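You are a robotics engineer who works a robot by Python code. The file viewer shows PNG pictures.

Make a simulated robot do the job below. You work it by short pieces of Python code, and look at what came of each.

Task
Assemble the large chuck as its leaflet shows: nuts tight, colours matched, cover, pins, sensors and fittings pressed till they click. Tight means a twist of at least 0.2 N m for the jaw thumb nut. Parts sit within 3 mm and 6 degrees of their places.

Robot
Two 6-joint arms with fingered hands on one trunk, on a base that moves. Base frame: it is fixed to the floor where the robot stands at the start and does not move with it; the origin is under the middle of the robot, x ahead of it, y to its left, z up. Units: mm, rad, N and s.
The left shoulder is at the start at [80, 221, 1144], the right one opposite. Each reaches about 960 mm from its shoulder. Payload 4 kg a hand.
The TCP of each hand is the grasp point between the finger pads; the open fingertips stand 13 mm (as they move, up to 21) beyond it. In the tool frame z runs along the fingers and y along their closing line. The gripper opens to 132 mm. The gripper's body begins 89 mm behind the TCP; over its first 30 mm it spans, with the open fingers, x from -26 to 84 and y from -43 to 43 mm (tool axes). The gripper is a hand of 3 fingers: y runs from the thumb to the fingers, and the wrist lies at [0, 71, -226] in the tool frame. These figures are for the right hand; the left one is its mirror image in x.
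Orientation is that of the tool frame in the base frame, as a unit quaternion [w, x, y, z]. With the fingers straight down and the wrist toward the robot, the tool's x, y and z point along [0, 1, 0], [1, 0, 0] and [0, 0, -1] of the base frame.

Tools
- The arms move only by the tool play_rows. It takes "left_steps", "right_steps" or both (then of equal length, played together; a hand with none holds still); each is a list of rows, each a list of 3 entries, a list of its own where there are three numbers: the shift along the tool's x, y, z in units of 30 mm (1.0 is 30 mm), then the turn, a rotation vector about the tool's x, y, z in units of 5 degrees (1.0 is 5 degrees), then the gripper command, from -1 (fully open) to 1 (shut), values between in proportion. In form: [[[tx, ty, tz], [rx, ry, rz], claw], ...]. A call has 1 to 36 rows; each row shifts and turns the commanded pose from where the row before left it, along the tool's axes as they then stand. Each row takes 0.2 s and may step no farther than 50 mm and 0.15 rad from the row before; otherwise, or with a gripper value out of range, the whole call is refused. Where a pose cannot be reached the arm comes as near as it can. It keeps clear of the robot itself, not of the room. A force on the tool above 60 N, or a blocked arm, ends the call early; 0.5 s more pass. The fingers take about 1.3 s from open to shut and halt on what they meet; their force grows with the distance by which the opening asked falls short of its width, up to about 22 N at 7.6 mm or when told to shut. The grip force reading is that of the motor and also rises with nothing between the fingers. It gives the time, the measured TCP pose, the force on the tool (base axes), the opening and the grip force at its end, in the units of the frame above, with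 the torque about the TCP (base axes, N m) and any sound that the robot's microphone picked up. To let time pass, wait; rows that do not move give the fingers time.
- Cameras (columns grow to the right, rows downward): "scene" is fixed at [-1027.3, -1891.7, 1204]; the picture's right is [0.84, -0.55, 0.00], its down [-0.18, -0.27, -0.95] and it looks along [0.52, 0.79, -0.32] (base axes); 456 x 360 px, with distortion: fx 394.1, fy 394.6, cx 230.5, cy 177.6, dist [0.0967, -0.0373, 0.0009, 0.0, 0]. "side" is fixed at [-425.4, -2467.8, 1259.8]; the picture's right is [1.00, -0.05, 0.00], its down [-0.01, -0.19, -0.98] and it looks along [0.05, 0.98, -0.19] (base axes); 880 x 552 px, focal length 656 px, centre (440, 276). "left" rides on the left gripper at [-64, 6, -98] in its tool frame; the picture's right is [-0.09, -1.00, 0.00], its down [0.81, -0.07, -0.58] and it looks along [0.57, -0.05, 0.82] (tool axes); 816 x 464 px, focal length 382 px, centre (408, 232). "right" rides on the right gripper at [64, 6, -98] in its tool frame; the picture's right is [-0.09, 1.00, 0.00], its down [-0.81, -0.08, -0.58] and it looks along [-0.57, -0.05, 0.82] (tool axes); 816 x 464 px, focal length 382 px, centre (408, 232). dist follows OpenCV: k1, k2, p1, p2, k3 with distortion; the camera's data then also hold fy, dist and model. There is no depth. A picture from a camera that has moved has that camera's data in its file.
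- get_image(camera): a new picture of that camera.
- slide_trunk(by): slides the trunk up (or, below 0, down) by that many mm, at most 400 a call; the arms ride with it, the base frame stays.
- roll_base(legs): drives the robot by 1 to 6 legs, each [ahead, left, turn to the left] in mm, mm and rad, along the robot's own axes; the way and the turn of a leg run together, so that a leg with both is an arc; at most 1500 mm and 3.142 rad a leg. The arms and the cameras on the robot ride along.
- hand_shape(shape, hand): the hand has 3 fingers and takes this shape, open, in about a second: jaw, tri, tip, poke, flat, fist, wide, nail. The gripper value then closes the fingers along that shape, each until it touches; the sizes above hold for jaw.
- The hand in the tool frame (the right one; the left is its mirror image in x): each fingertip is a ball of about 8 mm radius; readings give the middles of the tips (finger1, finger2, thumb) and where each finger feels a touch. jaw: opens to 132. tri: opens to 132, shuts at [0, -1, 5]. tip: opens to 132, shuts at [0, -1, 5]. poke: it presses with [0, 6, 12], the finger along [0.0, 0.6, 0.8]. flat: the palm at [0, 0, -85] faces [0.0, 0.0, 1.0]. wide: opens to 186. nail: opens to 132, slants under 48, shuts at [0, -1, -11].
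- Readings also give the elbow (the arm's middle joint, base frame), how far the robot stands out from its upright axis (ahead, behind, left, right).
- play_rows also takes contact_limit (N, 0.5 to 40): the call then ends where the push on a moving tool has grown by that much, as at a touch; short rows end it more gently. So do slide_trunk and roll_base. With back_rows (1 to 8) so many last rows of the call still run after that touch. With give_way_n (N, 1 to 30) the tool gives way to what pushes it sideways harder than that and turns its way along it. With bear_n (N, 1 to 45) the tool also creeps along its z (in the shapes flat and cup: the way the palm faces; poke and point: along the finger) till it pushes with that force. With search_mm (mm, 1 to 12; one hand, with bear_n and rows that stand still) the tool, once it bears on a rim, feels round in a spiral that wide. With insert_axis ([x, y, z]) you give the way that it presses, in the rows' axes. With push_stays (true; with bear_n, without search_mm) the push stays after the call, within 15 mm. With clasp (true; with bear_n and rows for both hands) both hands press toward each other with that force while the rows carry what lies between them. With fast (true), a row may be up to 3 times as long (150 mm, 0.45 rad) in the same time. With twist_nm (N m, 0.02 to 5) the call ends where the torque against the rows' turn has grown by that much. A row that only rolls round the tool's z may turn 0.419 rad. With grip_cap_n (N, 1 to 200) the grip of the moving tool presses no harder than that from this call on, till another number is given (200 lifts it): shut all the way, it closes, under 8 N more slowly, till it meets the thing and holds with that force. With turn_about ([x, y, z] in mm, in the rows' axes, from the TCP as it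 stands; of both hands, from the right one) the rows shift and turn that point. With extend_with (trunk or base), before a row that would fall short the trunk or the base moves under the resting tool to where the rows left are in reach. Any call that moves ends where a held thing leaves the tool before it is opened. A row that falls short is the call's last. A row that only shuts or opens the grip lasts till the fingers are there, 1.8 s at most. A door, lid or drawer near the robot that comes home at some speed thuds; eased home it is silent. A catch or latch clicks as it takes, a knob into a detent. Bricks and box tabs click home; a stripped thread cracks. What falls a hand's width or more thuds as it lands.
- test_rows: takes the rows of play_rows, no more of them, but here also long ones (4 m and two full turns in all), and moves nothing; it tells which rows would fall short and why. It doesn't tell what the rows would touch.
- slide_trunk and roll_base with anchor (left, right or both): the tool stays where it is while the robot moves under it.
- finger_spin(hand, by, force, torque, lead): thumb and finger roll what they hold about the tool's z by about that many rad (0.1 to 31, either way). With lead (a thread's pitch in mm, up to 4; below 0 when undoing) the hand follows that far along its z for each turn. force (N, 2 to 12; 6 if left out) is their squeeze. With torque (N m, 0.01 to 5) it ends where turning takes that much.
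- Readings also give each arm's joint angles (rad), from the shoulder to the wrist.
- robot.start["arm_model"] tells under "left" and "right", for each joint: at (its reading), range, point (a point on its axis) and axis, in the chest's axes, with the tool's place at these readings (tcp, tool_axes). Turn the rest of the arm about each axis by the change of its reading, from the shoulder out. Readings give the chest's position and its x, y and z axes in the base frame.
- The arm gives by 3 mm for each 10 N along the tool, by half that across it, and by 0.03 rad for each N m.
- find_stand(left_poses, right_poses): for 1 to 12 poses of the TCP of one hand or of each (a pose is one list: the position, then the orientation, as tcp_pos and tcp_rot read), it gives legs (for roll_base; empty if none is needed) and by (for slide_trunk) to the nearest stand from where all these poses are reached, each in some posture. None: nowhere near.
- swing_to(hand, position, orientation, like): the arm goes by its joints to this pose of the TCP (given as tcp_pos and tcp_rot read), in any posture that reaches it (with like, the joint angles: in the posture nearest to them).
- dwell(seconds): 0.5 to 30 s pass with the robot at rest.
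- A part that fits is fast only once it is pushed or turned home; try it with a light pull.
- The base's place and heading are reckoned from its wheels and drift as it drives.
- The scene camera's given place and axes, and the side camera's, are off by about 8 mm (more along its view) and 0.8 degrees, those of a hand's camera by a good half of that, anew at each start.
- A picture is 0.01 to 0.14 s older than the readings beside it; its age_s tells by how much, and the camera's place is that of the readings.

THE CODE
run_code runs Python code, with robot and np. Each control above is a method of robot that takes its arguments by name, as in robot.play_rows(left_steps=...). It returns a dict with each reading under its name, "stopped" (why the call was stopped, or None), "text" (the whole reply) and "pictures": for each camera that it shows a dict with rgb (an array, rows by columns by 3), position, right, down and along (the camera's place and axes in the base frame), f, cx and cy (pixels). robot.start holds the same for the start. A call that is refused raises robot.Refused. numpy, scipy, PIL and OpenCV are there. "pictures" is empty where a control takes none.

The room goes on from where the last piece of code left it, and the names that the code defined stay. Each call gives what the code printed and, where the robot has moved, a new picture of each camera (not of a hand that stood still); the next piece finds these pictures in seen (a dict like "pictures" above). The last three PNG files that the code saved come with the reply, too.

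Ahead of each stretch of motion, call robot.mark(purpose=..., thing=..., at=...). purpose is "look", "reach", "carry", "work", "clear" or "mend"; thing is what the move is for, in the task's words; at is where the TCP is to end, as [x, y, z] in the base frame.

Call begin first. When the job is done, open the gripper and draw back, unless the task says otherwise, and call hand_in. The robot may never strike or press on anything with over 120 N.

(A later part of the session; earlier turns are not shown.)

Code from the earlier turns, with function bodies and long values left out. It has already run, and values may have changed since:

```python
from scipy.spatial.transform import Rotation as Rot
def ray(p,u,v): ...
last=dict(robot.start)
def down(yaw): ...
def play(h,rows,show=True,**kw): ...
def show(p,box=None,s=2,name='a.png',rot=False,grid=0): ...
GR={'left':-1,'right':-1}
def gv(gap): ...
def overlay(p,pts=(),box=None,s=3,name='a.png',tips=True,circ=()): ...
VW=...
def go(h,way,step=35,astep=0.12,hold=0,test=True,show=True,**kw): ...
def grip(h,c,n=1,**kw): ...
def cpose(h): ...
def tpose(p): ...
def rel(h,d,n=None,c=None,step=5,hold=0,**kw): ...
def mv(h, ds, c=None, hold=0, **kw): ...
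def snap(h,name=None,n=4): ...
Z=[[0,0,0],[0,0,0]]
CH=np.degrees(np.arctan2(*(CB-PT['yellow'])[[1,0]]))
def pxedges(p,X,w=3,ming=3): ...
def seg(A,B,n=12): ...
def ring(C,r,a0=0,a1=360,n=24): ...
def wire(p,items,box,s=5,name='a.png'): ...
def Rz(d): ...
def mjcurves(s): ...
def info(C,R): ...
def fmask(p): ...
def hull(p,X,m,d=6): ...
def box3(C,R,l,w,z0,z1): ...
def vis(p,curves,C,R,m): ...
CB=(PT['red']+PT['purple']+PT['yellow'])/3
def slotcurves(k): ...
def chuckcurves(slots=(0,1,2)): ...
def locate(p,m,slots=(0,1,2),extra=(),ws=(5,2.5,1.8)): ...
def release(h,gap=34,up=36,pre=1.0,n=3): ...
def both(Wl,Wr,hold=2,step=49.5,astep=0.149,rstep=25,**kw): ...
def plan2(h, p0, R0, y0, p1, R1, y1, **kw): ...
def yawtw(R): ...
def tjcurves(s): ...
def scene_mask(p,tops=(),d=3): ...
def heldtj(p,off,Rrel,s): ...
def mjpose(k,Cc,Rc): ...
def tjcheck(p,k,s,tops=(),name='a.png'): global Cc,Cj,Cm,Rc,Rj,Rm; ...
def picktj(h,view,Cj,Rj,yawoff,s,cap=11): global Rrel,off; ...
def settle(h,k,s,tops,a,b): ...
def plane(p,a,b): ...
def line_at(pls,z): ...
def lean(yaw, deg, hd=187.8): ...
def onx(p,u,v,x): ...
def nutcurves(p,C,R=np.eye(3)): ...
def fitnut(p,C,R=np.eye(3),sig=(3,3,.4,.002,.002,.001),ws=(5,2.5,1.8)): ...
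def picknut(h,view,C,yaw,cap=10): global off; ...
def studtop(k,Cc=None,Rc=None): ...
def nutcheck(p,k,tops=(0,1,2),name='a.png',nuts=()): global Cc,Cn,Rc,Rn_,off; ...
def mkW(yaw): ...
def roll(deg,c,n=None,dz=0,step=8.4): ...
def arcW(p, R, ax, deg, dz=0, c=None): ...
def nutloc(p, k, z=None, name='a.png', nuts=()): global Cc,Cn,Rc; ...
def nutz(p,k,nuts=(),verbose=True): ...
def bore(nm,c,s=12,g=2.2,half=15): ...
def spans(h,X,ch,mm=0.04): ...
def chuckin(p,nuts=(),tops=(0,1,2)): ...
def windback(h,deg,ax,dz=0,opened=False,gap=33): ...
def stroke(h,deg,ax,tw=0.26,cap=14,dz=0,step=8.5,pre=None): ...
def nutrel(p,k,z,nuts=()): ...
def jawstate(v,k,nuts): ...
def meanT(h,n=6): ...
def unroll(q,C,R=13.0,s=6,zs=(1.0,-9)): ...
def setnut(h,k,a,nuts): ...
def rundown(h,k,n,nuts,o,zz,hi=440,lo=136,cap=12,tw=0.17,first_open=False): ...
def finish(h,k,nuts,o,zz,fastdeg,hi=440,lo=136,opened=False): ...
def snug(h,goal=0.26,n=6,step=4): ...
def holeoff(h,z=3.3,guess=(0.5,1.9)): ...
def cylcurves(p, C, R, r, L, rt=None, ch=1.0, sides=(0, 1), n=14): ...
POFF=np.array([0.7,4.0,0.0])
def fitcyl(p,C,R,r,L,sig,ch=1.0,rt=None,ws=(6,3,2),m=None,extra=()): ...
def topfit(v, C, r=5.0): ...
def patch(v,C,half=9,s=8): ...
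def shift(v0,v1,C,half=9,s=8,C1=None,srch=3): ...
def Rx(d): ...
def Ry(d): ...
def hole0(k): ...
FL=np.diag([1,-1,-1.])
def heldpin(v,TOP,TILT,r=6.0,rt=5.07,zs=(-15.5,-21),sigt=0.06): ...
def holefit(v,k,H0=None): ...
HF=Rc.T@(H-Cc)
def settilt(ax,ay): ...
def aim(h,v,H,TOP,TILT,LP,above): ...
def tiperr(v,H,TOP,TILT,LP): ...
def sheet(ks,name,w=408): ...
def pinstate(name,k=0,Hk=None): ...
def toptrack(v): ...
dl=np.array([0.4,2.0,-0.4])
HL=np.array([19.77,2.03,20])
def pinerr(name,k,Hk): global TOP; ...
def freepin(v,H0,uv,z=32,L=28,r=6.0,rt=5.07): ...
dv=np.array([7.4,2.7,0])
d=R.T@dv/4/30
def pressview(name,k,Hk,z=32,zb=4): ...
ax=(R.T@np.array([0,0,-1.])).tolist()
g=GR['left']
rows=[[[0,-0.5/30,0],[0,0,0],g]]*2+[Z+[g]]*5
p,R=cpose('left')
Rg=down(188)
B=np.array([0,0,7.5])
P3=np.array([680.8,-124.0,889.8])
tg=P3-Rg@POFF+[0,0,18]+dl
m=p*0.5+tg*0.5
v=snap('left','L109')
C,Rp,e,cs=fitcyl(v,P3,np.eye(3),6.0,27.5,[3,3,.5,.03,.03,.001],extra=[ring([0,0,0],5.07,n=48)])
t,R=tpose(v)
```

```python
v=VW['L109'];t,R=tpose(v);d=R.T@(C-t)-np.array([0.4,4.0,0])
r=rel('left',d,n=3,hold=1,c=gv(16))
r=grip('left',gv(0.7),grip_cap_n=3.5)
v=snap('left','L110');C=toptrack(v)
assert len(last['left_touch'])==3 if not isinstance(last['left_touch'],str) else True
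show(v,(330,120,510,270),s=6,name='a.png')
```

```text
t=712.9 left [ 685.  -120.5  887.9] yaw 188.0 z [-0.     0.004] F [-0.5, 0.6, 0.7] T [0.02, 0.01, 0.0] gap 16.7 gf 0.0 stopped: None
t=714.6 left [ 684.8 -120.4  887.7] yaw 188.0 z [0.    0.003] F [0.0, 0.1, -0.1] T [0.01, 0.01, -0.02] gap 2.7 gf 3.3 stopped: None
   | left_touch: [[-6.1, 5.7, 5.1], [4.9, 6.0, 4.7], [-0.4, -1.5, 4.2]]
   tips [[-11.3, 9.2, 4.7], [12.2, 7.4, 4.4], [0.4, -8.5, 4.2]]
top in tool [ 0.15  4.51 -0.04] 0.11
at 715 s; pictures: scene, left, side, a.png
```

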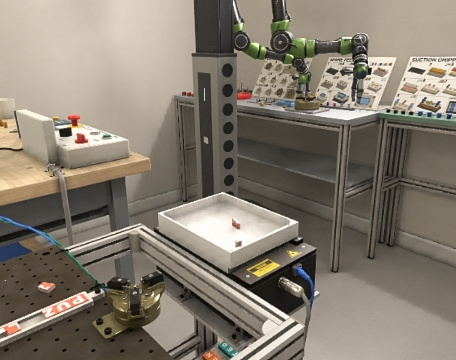

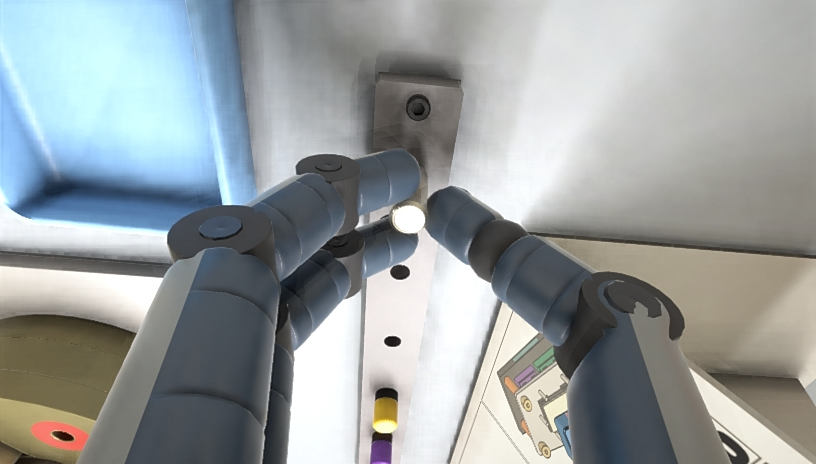

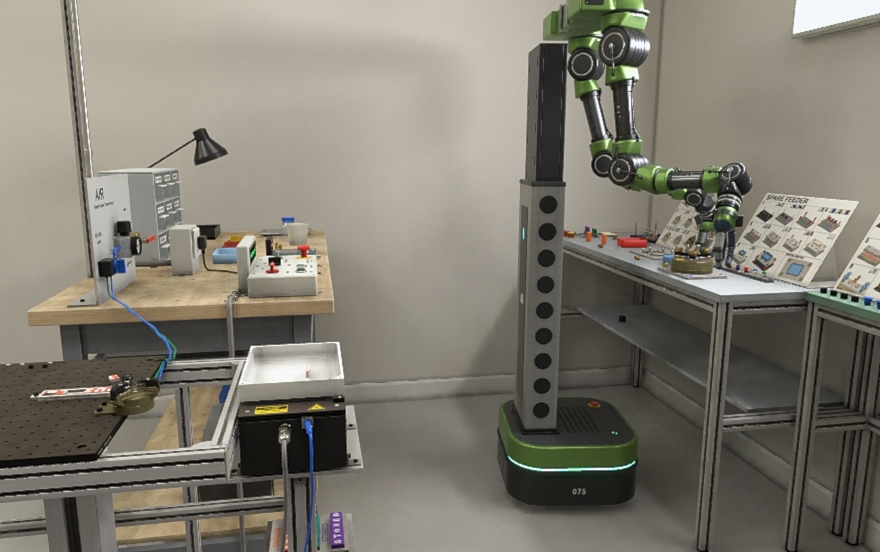

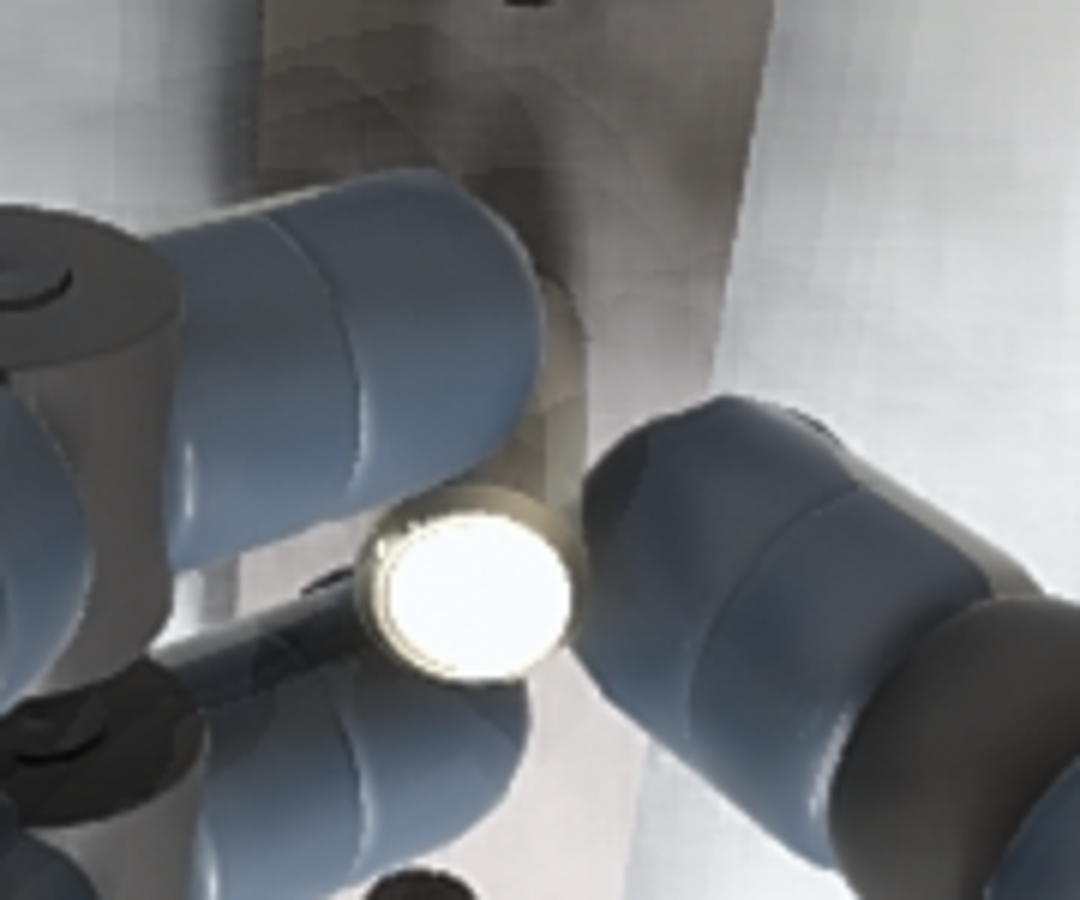

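```python
LP=37;TOP=np.array([-0.1,4.5,-0.4]);TILT=settilt(0,-2)
HR=np.array([19.0,2.2,20]);Hw=CB+Rz(CH+240)@HR
p,R=cpose('left');Rg=down(178);Rg=Rot.from_rotvec(np.cross(Rg@TILT@[0,0,1],[0,0,-1.])).as_matrix()@Rg
tg=Hw+[0,0,LP+18]-Rg@TOP+dl
robot.mark(purpose='carry',thing='third steel pin to the right top jaw',at=(tg-[0,0,22]).round(1).tolist())
a=p*0.82+tg*0.18;a[2]=955;b=p*0.45+tg*0.55;b[2]=998;c=p*0.05+tg*0.95;c[2]=998
r=go('left',[(p+[0,0,12],R,None,6),(p+[0,0,26],R,None,14),(a,R,None,30),(b,Rg,None,32),(c,Rg,None,30),(tg+[0,0,12],Rg,None,16),(tg,Rg,None,12)],hold=1)
v=snap('left','L111');t,R=tpose(v)
C=toptrack(v);C,Rp,cs=heldpin(v,TOP,TILT,zs=(-15,-25));TOP=R.T@(C-t);ax=R.T@Rp@[0,0,-1]
items=[(cs,C,Rp,'magenta')]
for axx,col in ((-3,'cyan'),(0,'magenta'),(3,'lime')):
    Rq=R@settilt(axx,np.degrees(ax[1]))@FL;items.append(([ring([0,0,-27.5],6,n=60)],C,Rq,col))
Cc,Rc=chuckin(v,[0,1,2]);H,e,cs=holefit(v,2,Cc+Rc@Rz(240)@HR);print(H.round(2),e,(Rz(240).T@Rc.T@(H-Cc)).round(2))
wire(v,items+[(cs,H,np.eye(3),'red')],(380,120,450,240),s=9,name='a.png')
tiperr(v,H,TOP,settilt(0,np.degrees(ax[1])),LP)
```

```text
t=718.3 left [ 543.1 -317.5  978.6] yaw 178.0 z [-0.038 -0.002] F [0.4, 0.7, -0.2] T [0.03, 0.0, -0.02] gap 2.7 gf 3.7 stopped: None
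   | left_touch: [[-5.9, 6.3, 4.7], [5.1, 5.8, 4.8], [-0.4, -2.2, 4.4]]
top in tool [-0.8   4.71 -1.25] 0.21
top [-0.26  4.65 -0.41] axis deg [ 1.  -1.9] 0.17
[ 537.15 -320.14  922.43] 0.1 [18.96  2.28 20.  ]
tip->hole [ -0.75  -0.61 -20.2 ] lean [-0.3 -0.2]
at 718 s; pictures: scene, left, side, a.png
```

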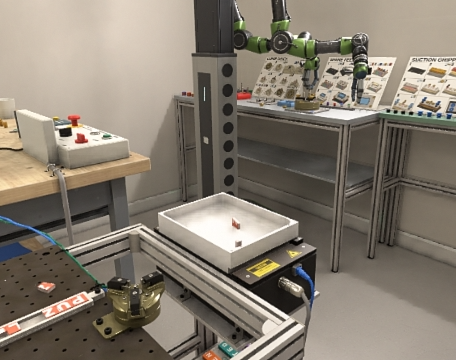

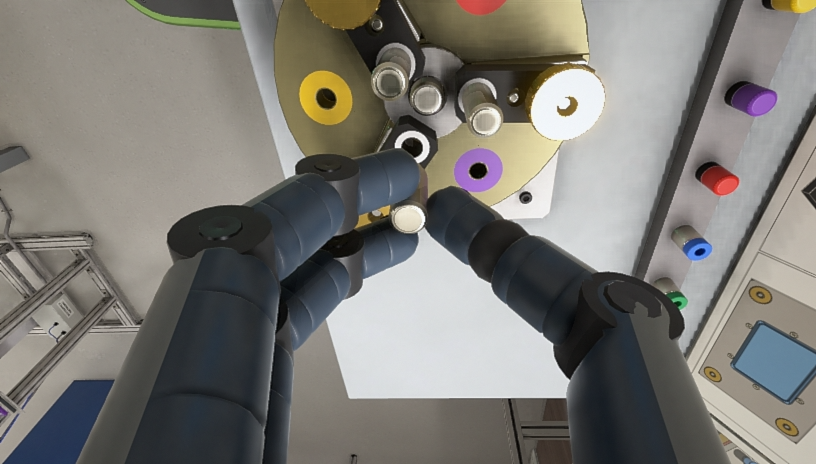

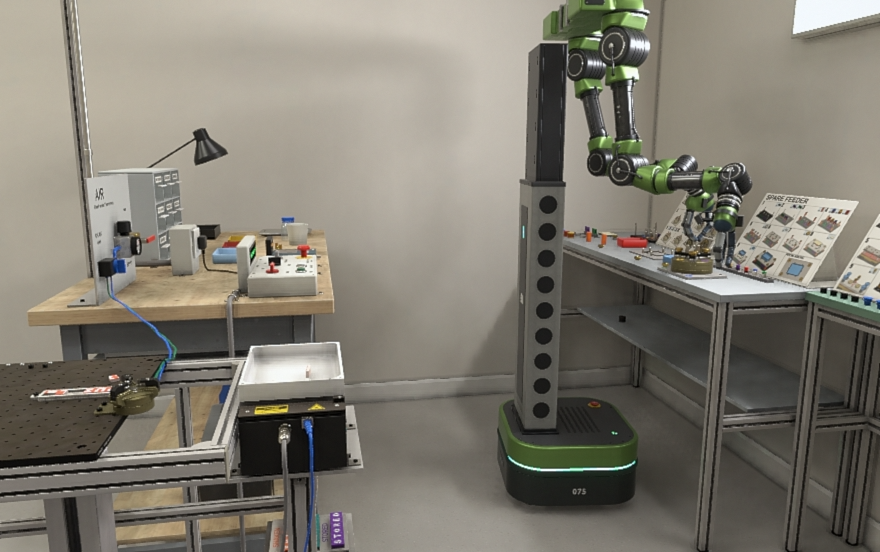

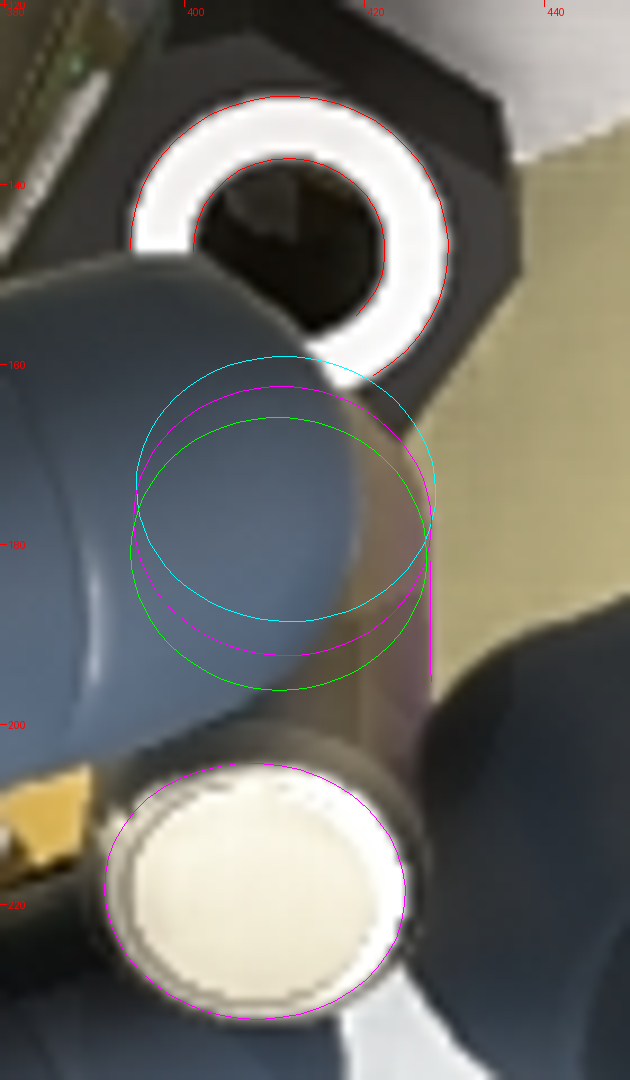

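```python
v=VW['L111'];TILT=settilt(-0.2,-1.9);HR=np.array([18.96,2.28,20])
for k,Hk,uv in ((0,HF,(485,119.5)),(1,HL,(389,80.5))):
    H0=Cc+Rc@Rz(120*k)@Hk;Cp,Rq=freepin(v,H0,uv,z=28,L=28)
e=tiperr(v,H,TOP,TILT,LP)
r=mv('left',[([e[0],e[1],-13],6.5),([0,0,-4],4)],hold=1)
v,H,e=pinerr('L112',2,HR)
overlay(v,[H],box=(360,120,480,250),s=7,name='b.png',tips=False,circ=[(H,7.54),(H,4.56)])
```

```text
top-H [ 0.64 -0.65 27.48] lean [ 2.8 -2.5] 0.34 base [-0.74  0.56 -0.46] in tool [-22.89 -19.1   28.36]
top-H [ 0.51  1.05 28.12] lean [0.4 2.5] 0.26 base [ 0.34 -0.19  0.15] in tool [-33.12  13.85  28.94]
tip->hole [ -0.76  -0.74 -20.2 ] lean [-0.3  0. ]
t=719.5 left [ 541.2 -317.9  961.3] yaw 178.0 z [-0.038 -0.003] F [1.2, -0.6, -1.0] T [0.02, -0.03, 0.02] gap 2.7 gf 2.4 stopped: None
   | left_touch: [[-7.1, 6.1, 4.7], [5.6, 6.2, 4.5], [-0.9, -1.0, 3.9]]
top [-0.26  4.67 -0.42] axis deg [ 1.  -2.1] 0.19
top-H [-0.32  0.03 40.46]
tip->hole [ 0.5   0.01 -3.46] lean [-0.3 -0.1]
at 720 s; pictures: scene, left, side, a.png, b.png
```

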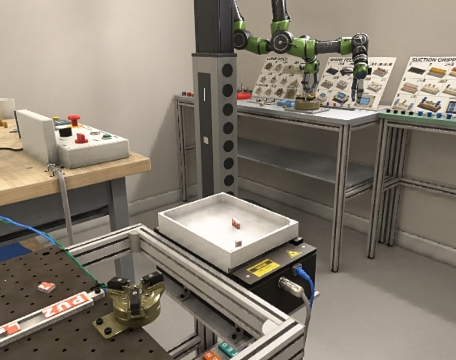

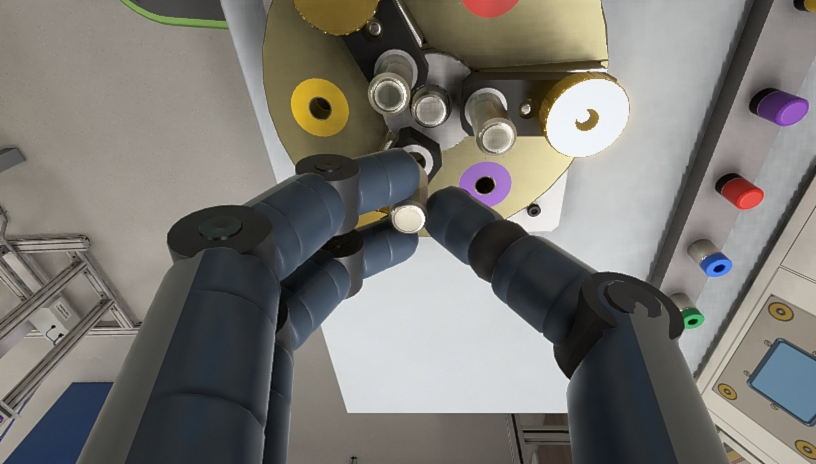

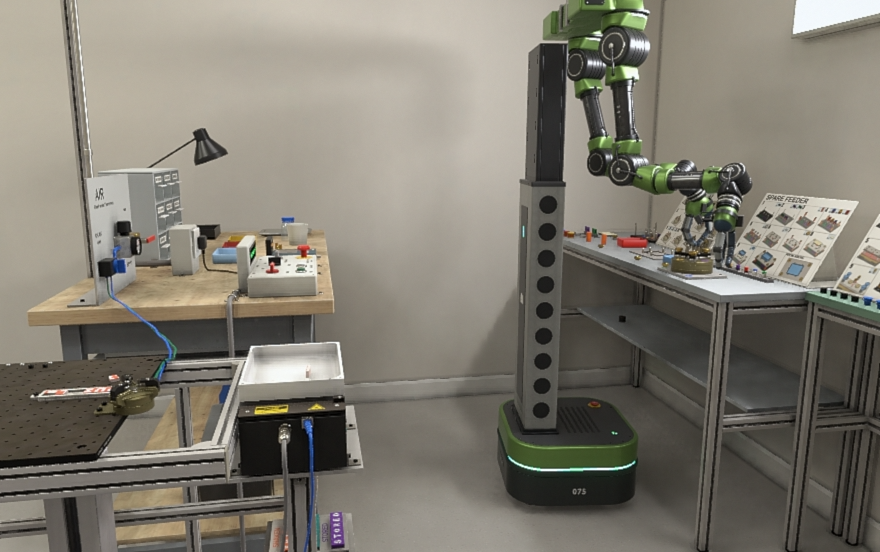

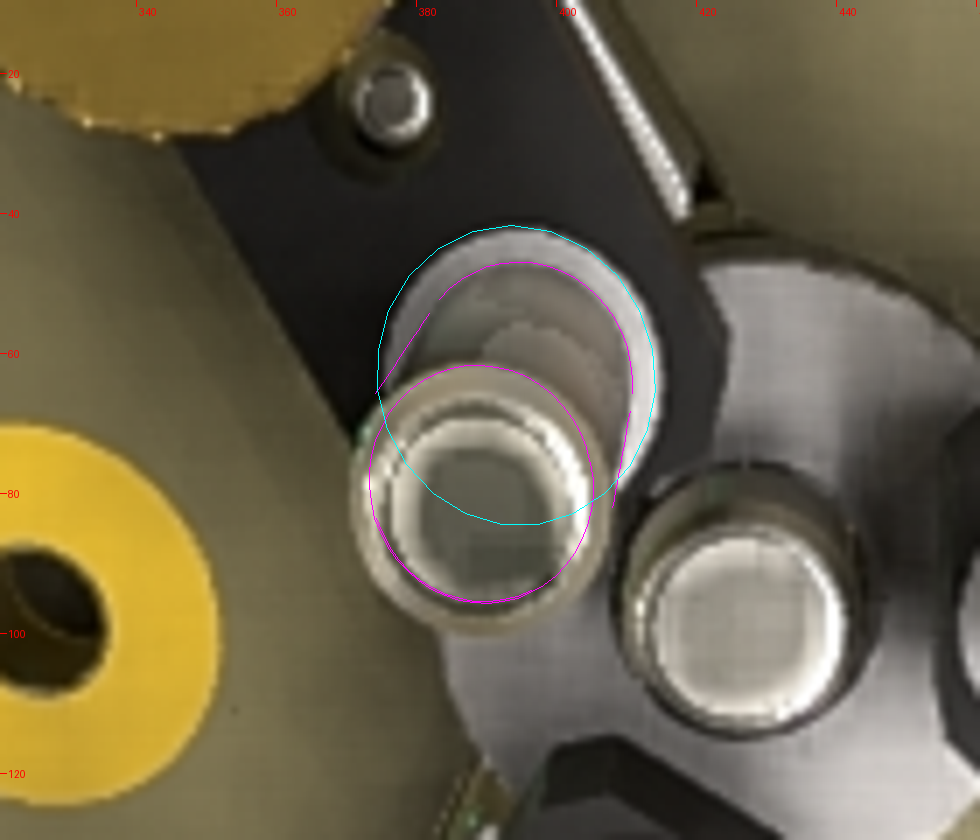

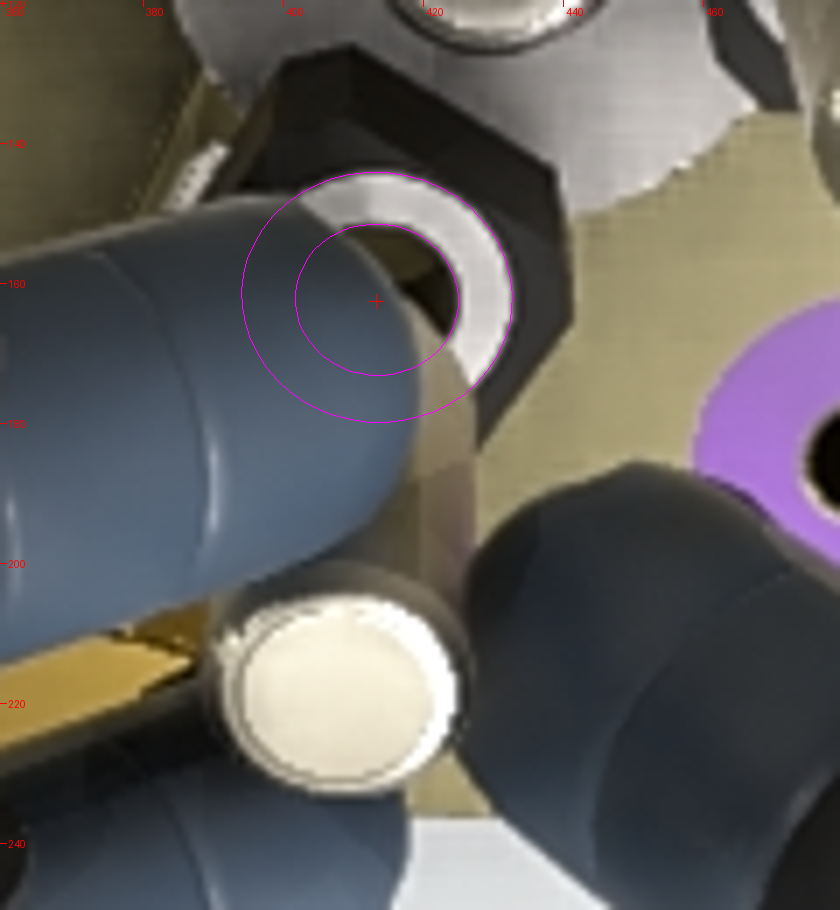

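```python
r=mv('left',[([0.5,0,-1.0],2),([0,0,-7.6],1.6)],hold=2,contact_limit=4)
v,H,e=pinerr('L113',2,HR);C=toptrack(v);print((C-H).round(2),last['left_mean force'])
overlay(v,[H],box=(360,120,480,250),s=7,name='a.png',tips=False,circ=[(H,7.54),(H,4.56)])
```

```text
t=721.5 left [ 542.7 -318.3  953.9] yaw 178.0 z [-0.039 -0.004] F [-0.4, 0.5, 1.6] T [0.03, 0.06, 0.01] gap 2.7 gf 3.1 stopped: None
   | left_touch: [[-5.8, 6.0, 5.5], [5.5, 6.3, 5.7], [0.1, -2.1, 4.1]]
top [ 0.24  4.46 -0.44] axis deg [ 1.  -0.9] 0.19
top-H [ 1.1  -0.82 32.54]
tip->hole [-0.9   0.89  4.46] lean [-0.3 -0.1]
top in tool [-0.53  4.53 -1.61] 0.21
[ 1.1  -0.05 33.71] [0.15, 0.1, 2.11]
at 722 s; pictures: scene, left, side, a.png
```

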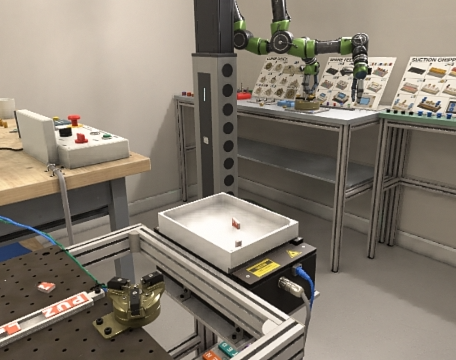

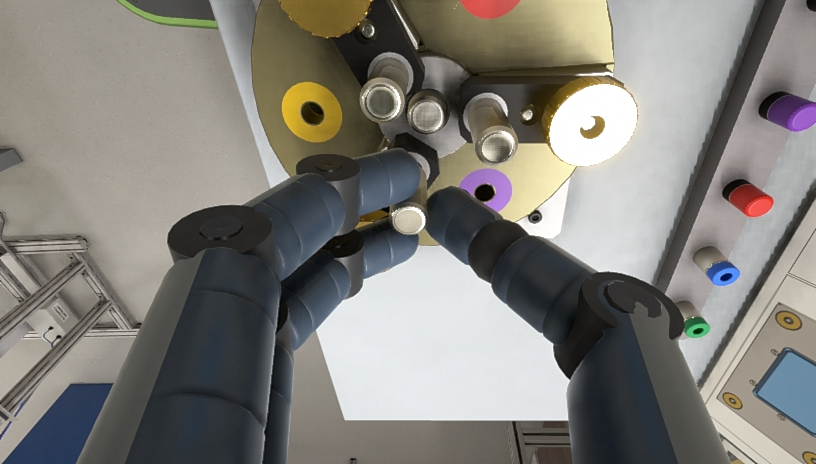

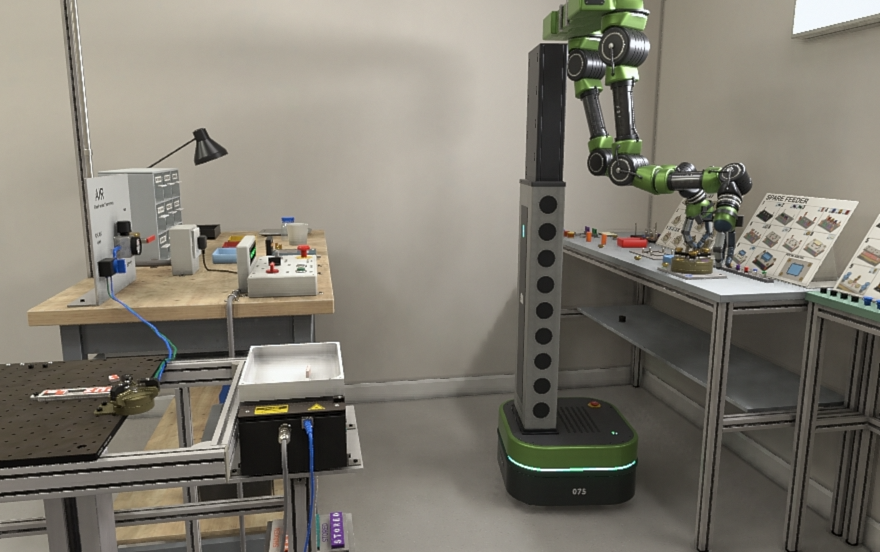

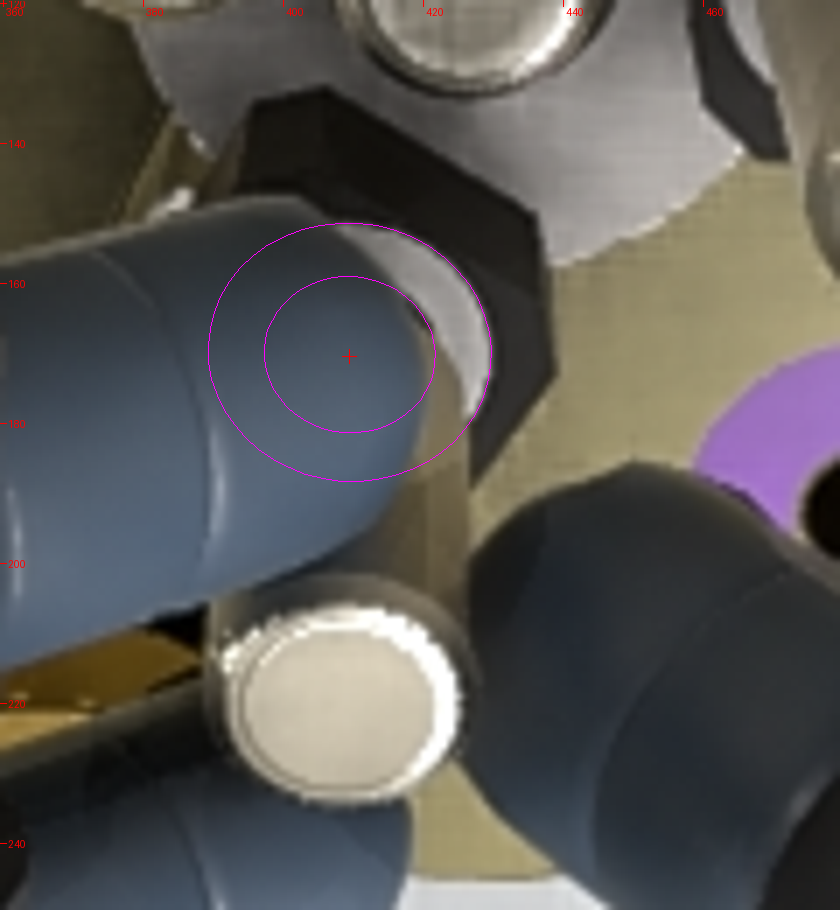

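```python
p,R=cpose('left');z3=[0,0,0]
robot.mark(purpose='clear',thing='third steel pin',at=(p+[0,0,20]).round(1).tolist())
rows=[[z3,z3,gv(9)],[[0,0.5/30,-1/30],z3,gv(16)],[[0,1/30,-6/30],z3,gv(16)],[[0,1/30,-8/30],z3,gv(16)],[[0,1/30,-5.5/30],z3,gv(16)],Z+[gv(16)]]
r=play('left',rows);GR['left']=gv(16)
v=snap('left','L114');Cc,Rc=chuckin(v,[0,1,2]);H0=Cc+Rc@Rz(240)@HR
overlay(v,[],box=(350,110,490,240),s=7,name='a.png',tips=False,circ=[(H0,7.54),(H0+[0,0,33],5.07)])
```

```text
t=723.5 left [ 539.5 -317.9  973.4] yaw 177.9 z [-0.038 -0.003] F [0.8, 0.0, -0.3] T [0.03, -0.01, 0.04] gap 16.0 gf 0.1 stopped: None
at 723 s; pictures: scene, left, side, a.png
```

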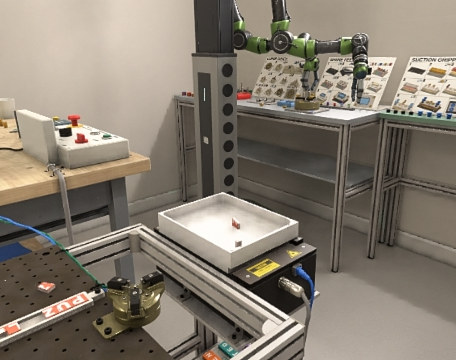

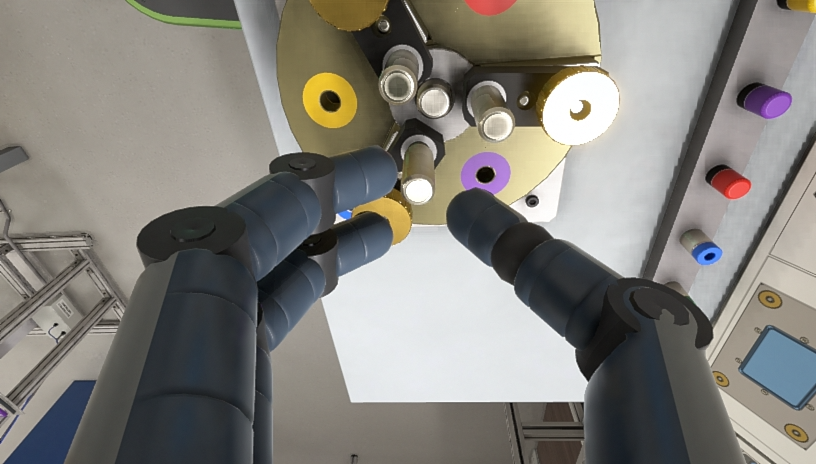

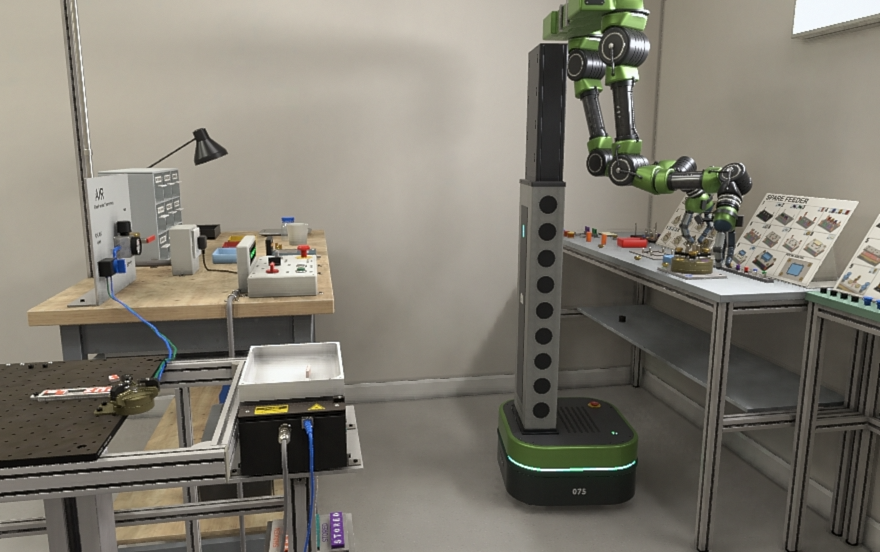

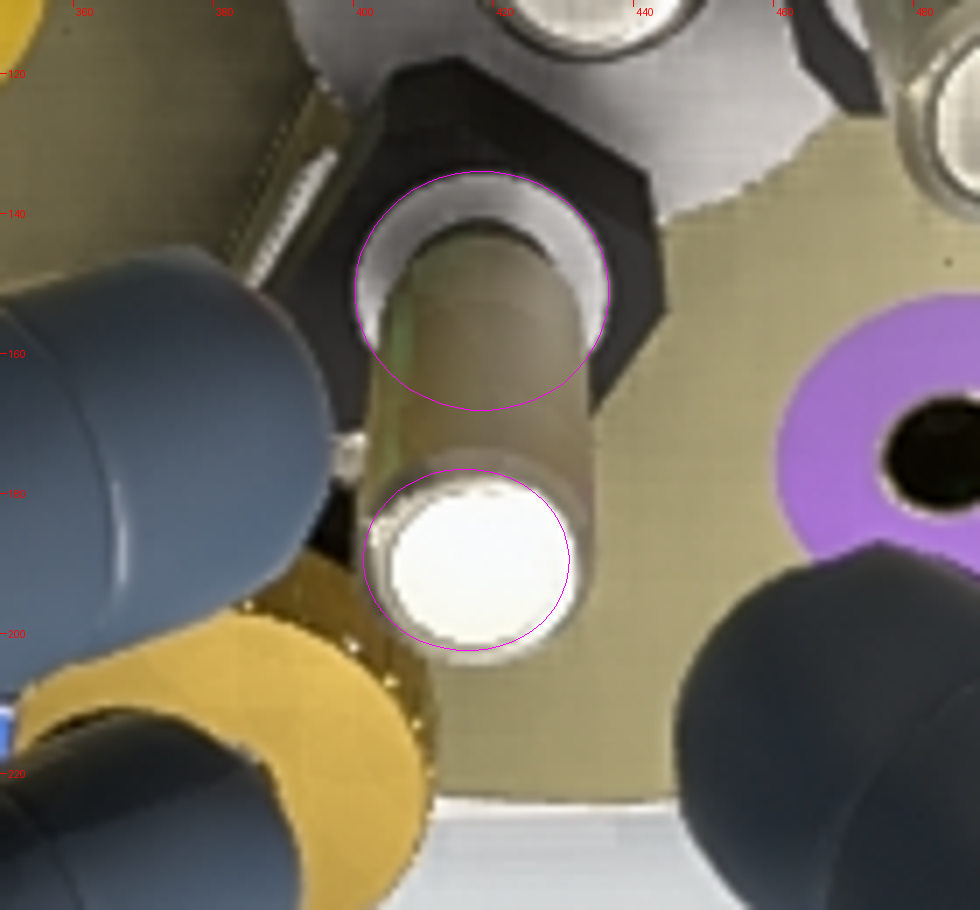

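```python
PP=np.array([-0.3,-3.6,13.2])
C,Rp=freepin(v,H0,(417.3,190.5),z=33.5)
Ctop=H0+[0.5,-0.2,33.6]
p,R=cpose('left');t,_=tpose(v)
tg=Ctop+[0,0,3.5]-R@PP+(p-t)
robot.mark(purpose='reach',thing='top of the third steel pin',at=(tg-[0,0,3]).round(1).tolist())
r=go('left',[(tg,R,1.0,4)],hold=2,grip_cap_n=8)
v=snap('left','L115');t,R=tpose(v);Cc,Rc=chuckin(v,[0,1,2]);H0=Cc+Rc@Rz(240)@HR;tt=R.T@(H0+[0.5,-0.2,33.6]-t);print(tt.round(2),v['tips'].tolist())
assert abs(tt[0]+0.3)<2 and abs(tt[1]+3.6)<2.2
robot.mark(purpose='work',thing='third steel pin in the right top jaw',at=(tg-[0,0,12]).round(1).tolist())
ax=(R.T@np.array([0,0,-1.])).tolist();g=GR['left']
r=play('left',[Z+[g]]*4,bear_n=4,insert_axis=ax)
v=pressview('L116',2,HR,33.3,5.3)
```

```text
top-H [ 0.44 -0.02 33.43] lean [ 0.8 -1.2] 0.4 base [0.05 0.58 5.44] in tool [-0.09  1.48 18.24]
t=724.6 left [ 534.1 -317.3  973.3] yaw 177.9 z [-0.041 -0.003] F [0.2, 0.0, 0.3] T [-0.01, 0.02, 0.01] gap 0.1 gf 8.0 stopped: None
[-0.39 -3.74 17.32] [[-11.9, 4.2, 4.9], [12.0, 3.9, 4.9], [0.6, -4.1, 2.7]]
t=725.8 left [ 535.2 -319.1  969.5] yaw 178.0 z [-0.037 -0.005] F [-0.4, 0.3, 5.0] T [0.01, -0.01, 0.03] gap 0.1 gf 7.9 stopped: None
[[-12.2, 4.2, 4.3], [12.0, 3.9, 4.9], [-0.4, -3.1, 1.6]] [0.08, -0.01, 1.22]
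plumb top in tool [-1.26 -3.04 13.56]
at 726 s; pictures: scene, left, side, a.png
```

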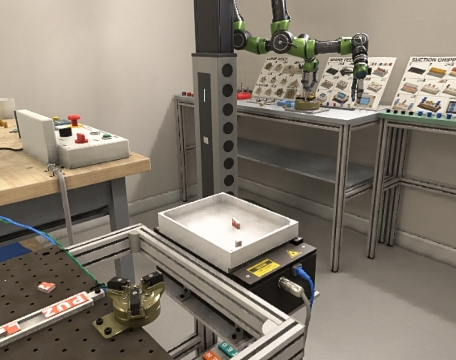

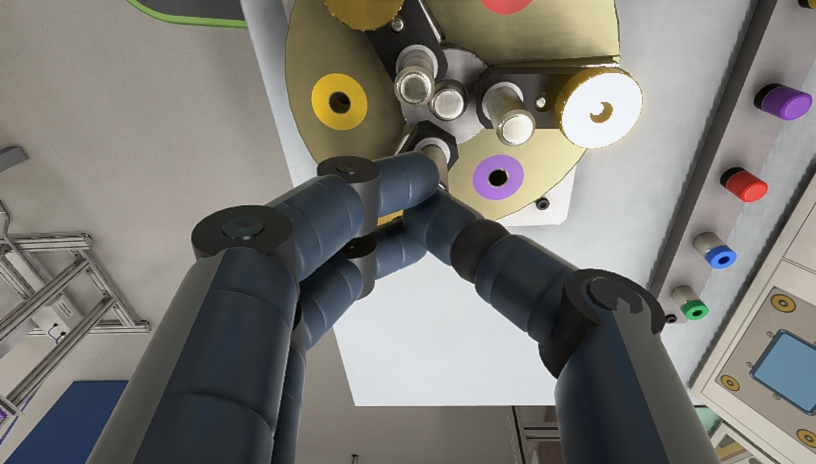

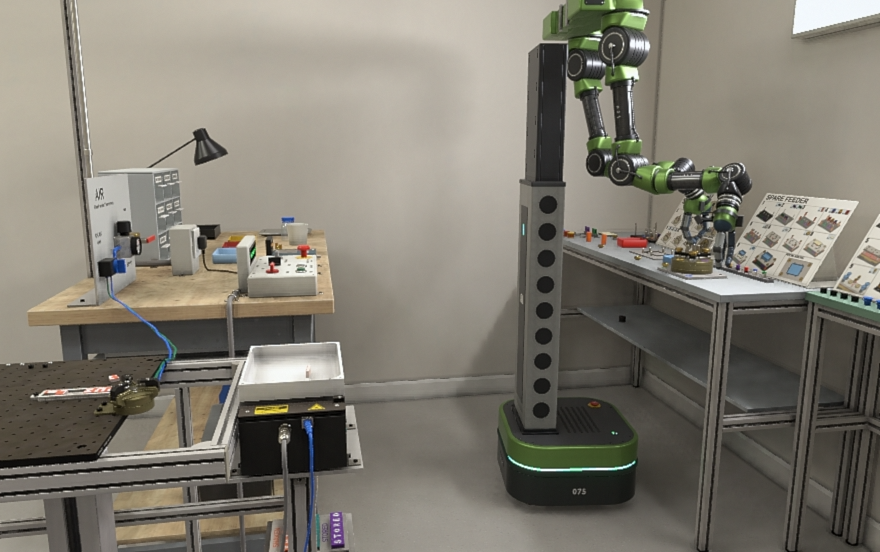

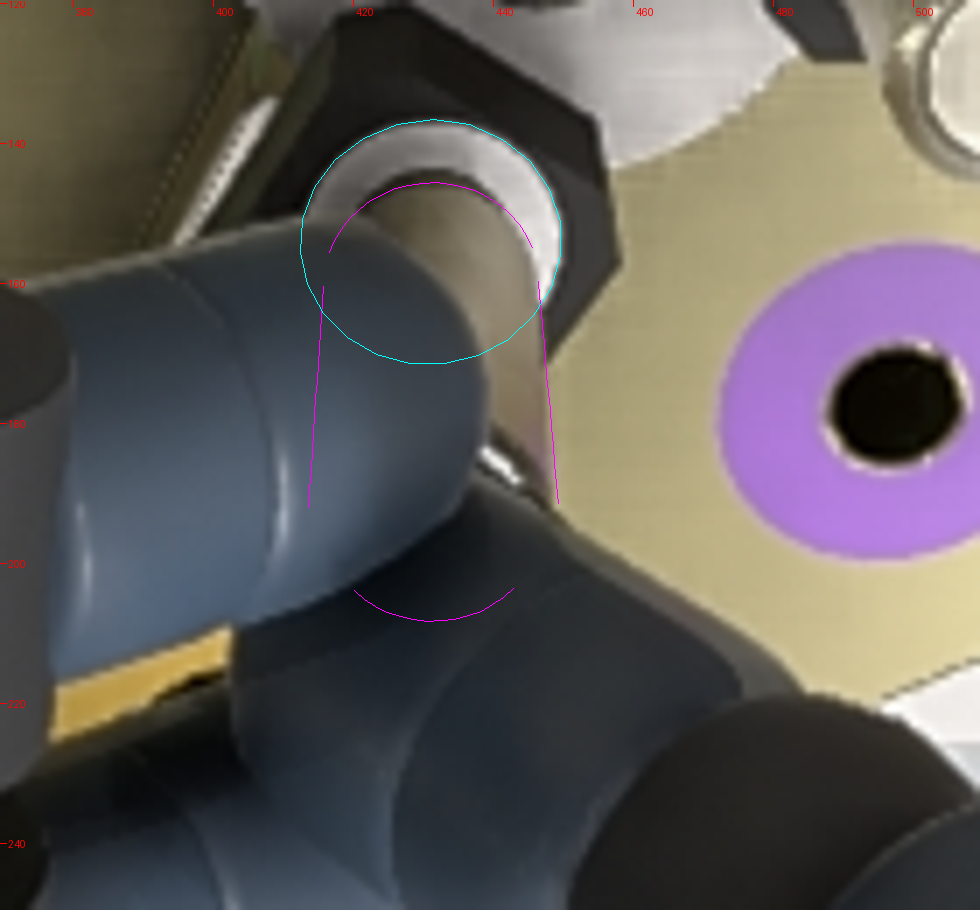

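```python
p,R=cpose('left');ax=(R.T@np.array([0,0,-1.])).tolist();g=GR['left']
rows=[[[-0.4/30,-0.5/30,0],[0,0,0],g]]*2+[Z+[g]]*5
r=play('left',rows,bear_n=20,insert_axis=ax)
v=pressview('L117',2,HR,28,0)
```

```text
t=727.7 left [ 537.6 -318.9  960.5] yaw 177.9 z [-0.031 -0.007] F [2.1, 2.3, 17.3] T [0.07, -0.01, 0.02] gap 0.1 gf 8.0 stopped: None
   | left_touch: [-, -, [-1.3, 0.8, 7.7]]
   | heard: snap
[[-12.0, 4.5, 4.4], [12.0, 3.9, 4.9], [0.5, -0.9, 0.6]] [0.4, 0.94, 13.97]
plumb top in tool [-1.63  0.   10.52]
at 728 s; pictures: scene, left, side, a.png
```

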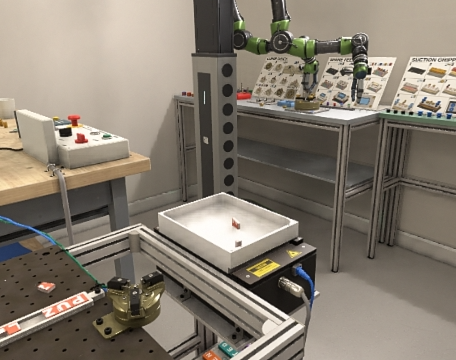

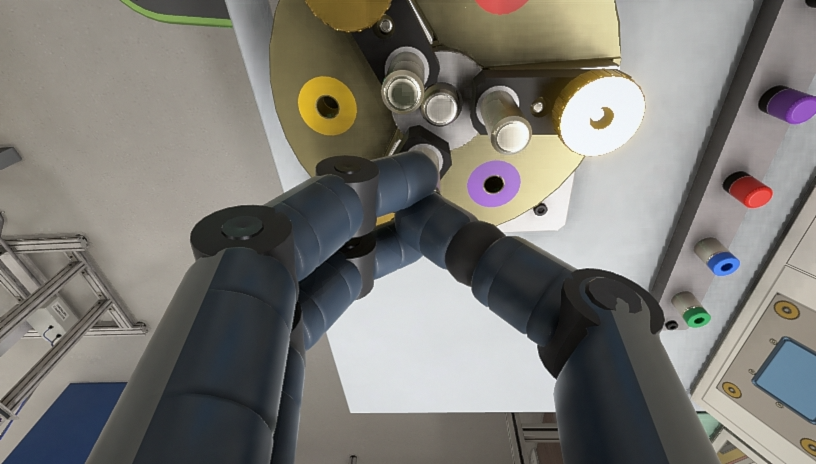

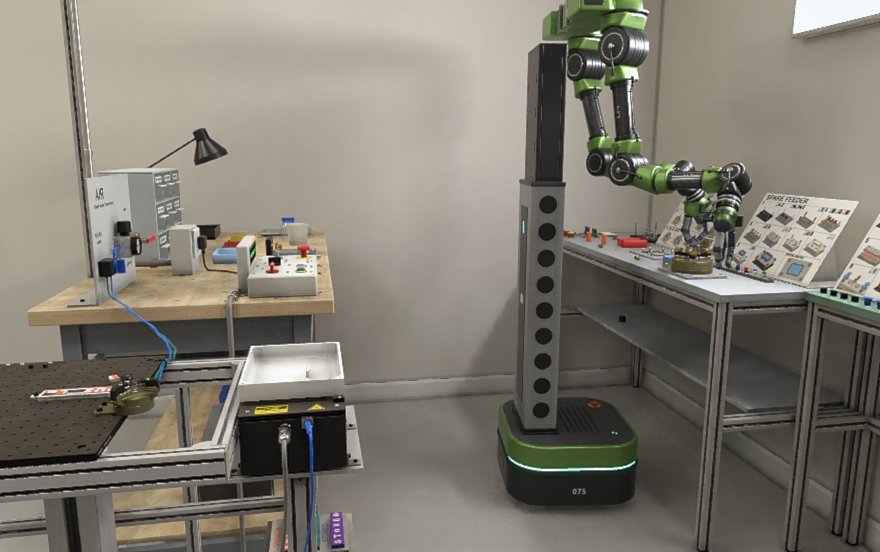

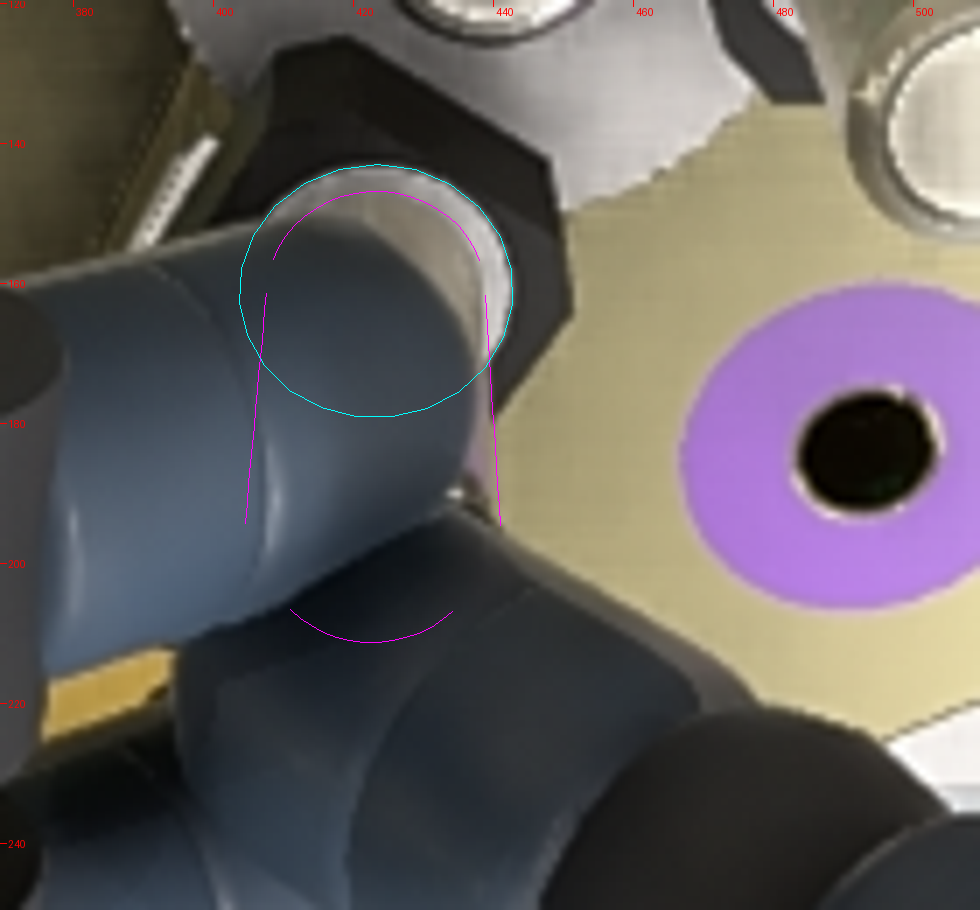

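```python
def onx(v,u,w,x):
    t,R=tpose(v);o,d=ray(v,u,w);o=R.T@(o-t);d=R.T@d;return o+d*(x-o[0])/d[0]
v=VW['L113'];show(v,(140,120,740,464),s=2.6,name='a.png',grid=20)
v2=VW['L114'];show(v2,(140,120,740,464),s=2.6,name='b.png',grid=20)
print(v['tips'],v2['tips'])
```

```text
[[-12.    9.1   4.7]
 [ 12.3   7.4   5.5]
 [  0.4  -8.5   4.2]] [[-12.   15.8   4.9]
 [ 12.   15.7   5.5]
 [ -0.7 -16.6   4.4]]
at 728 s; pictures: a.png, b.png
```

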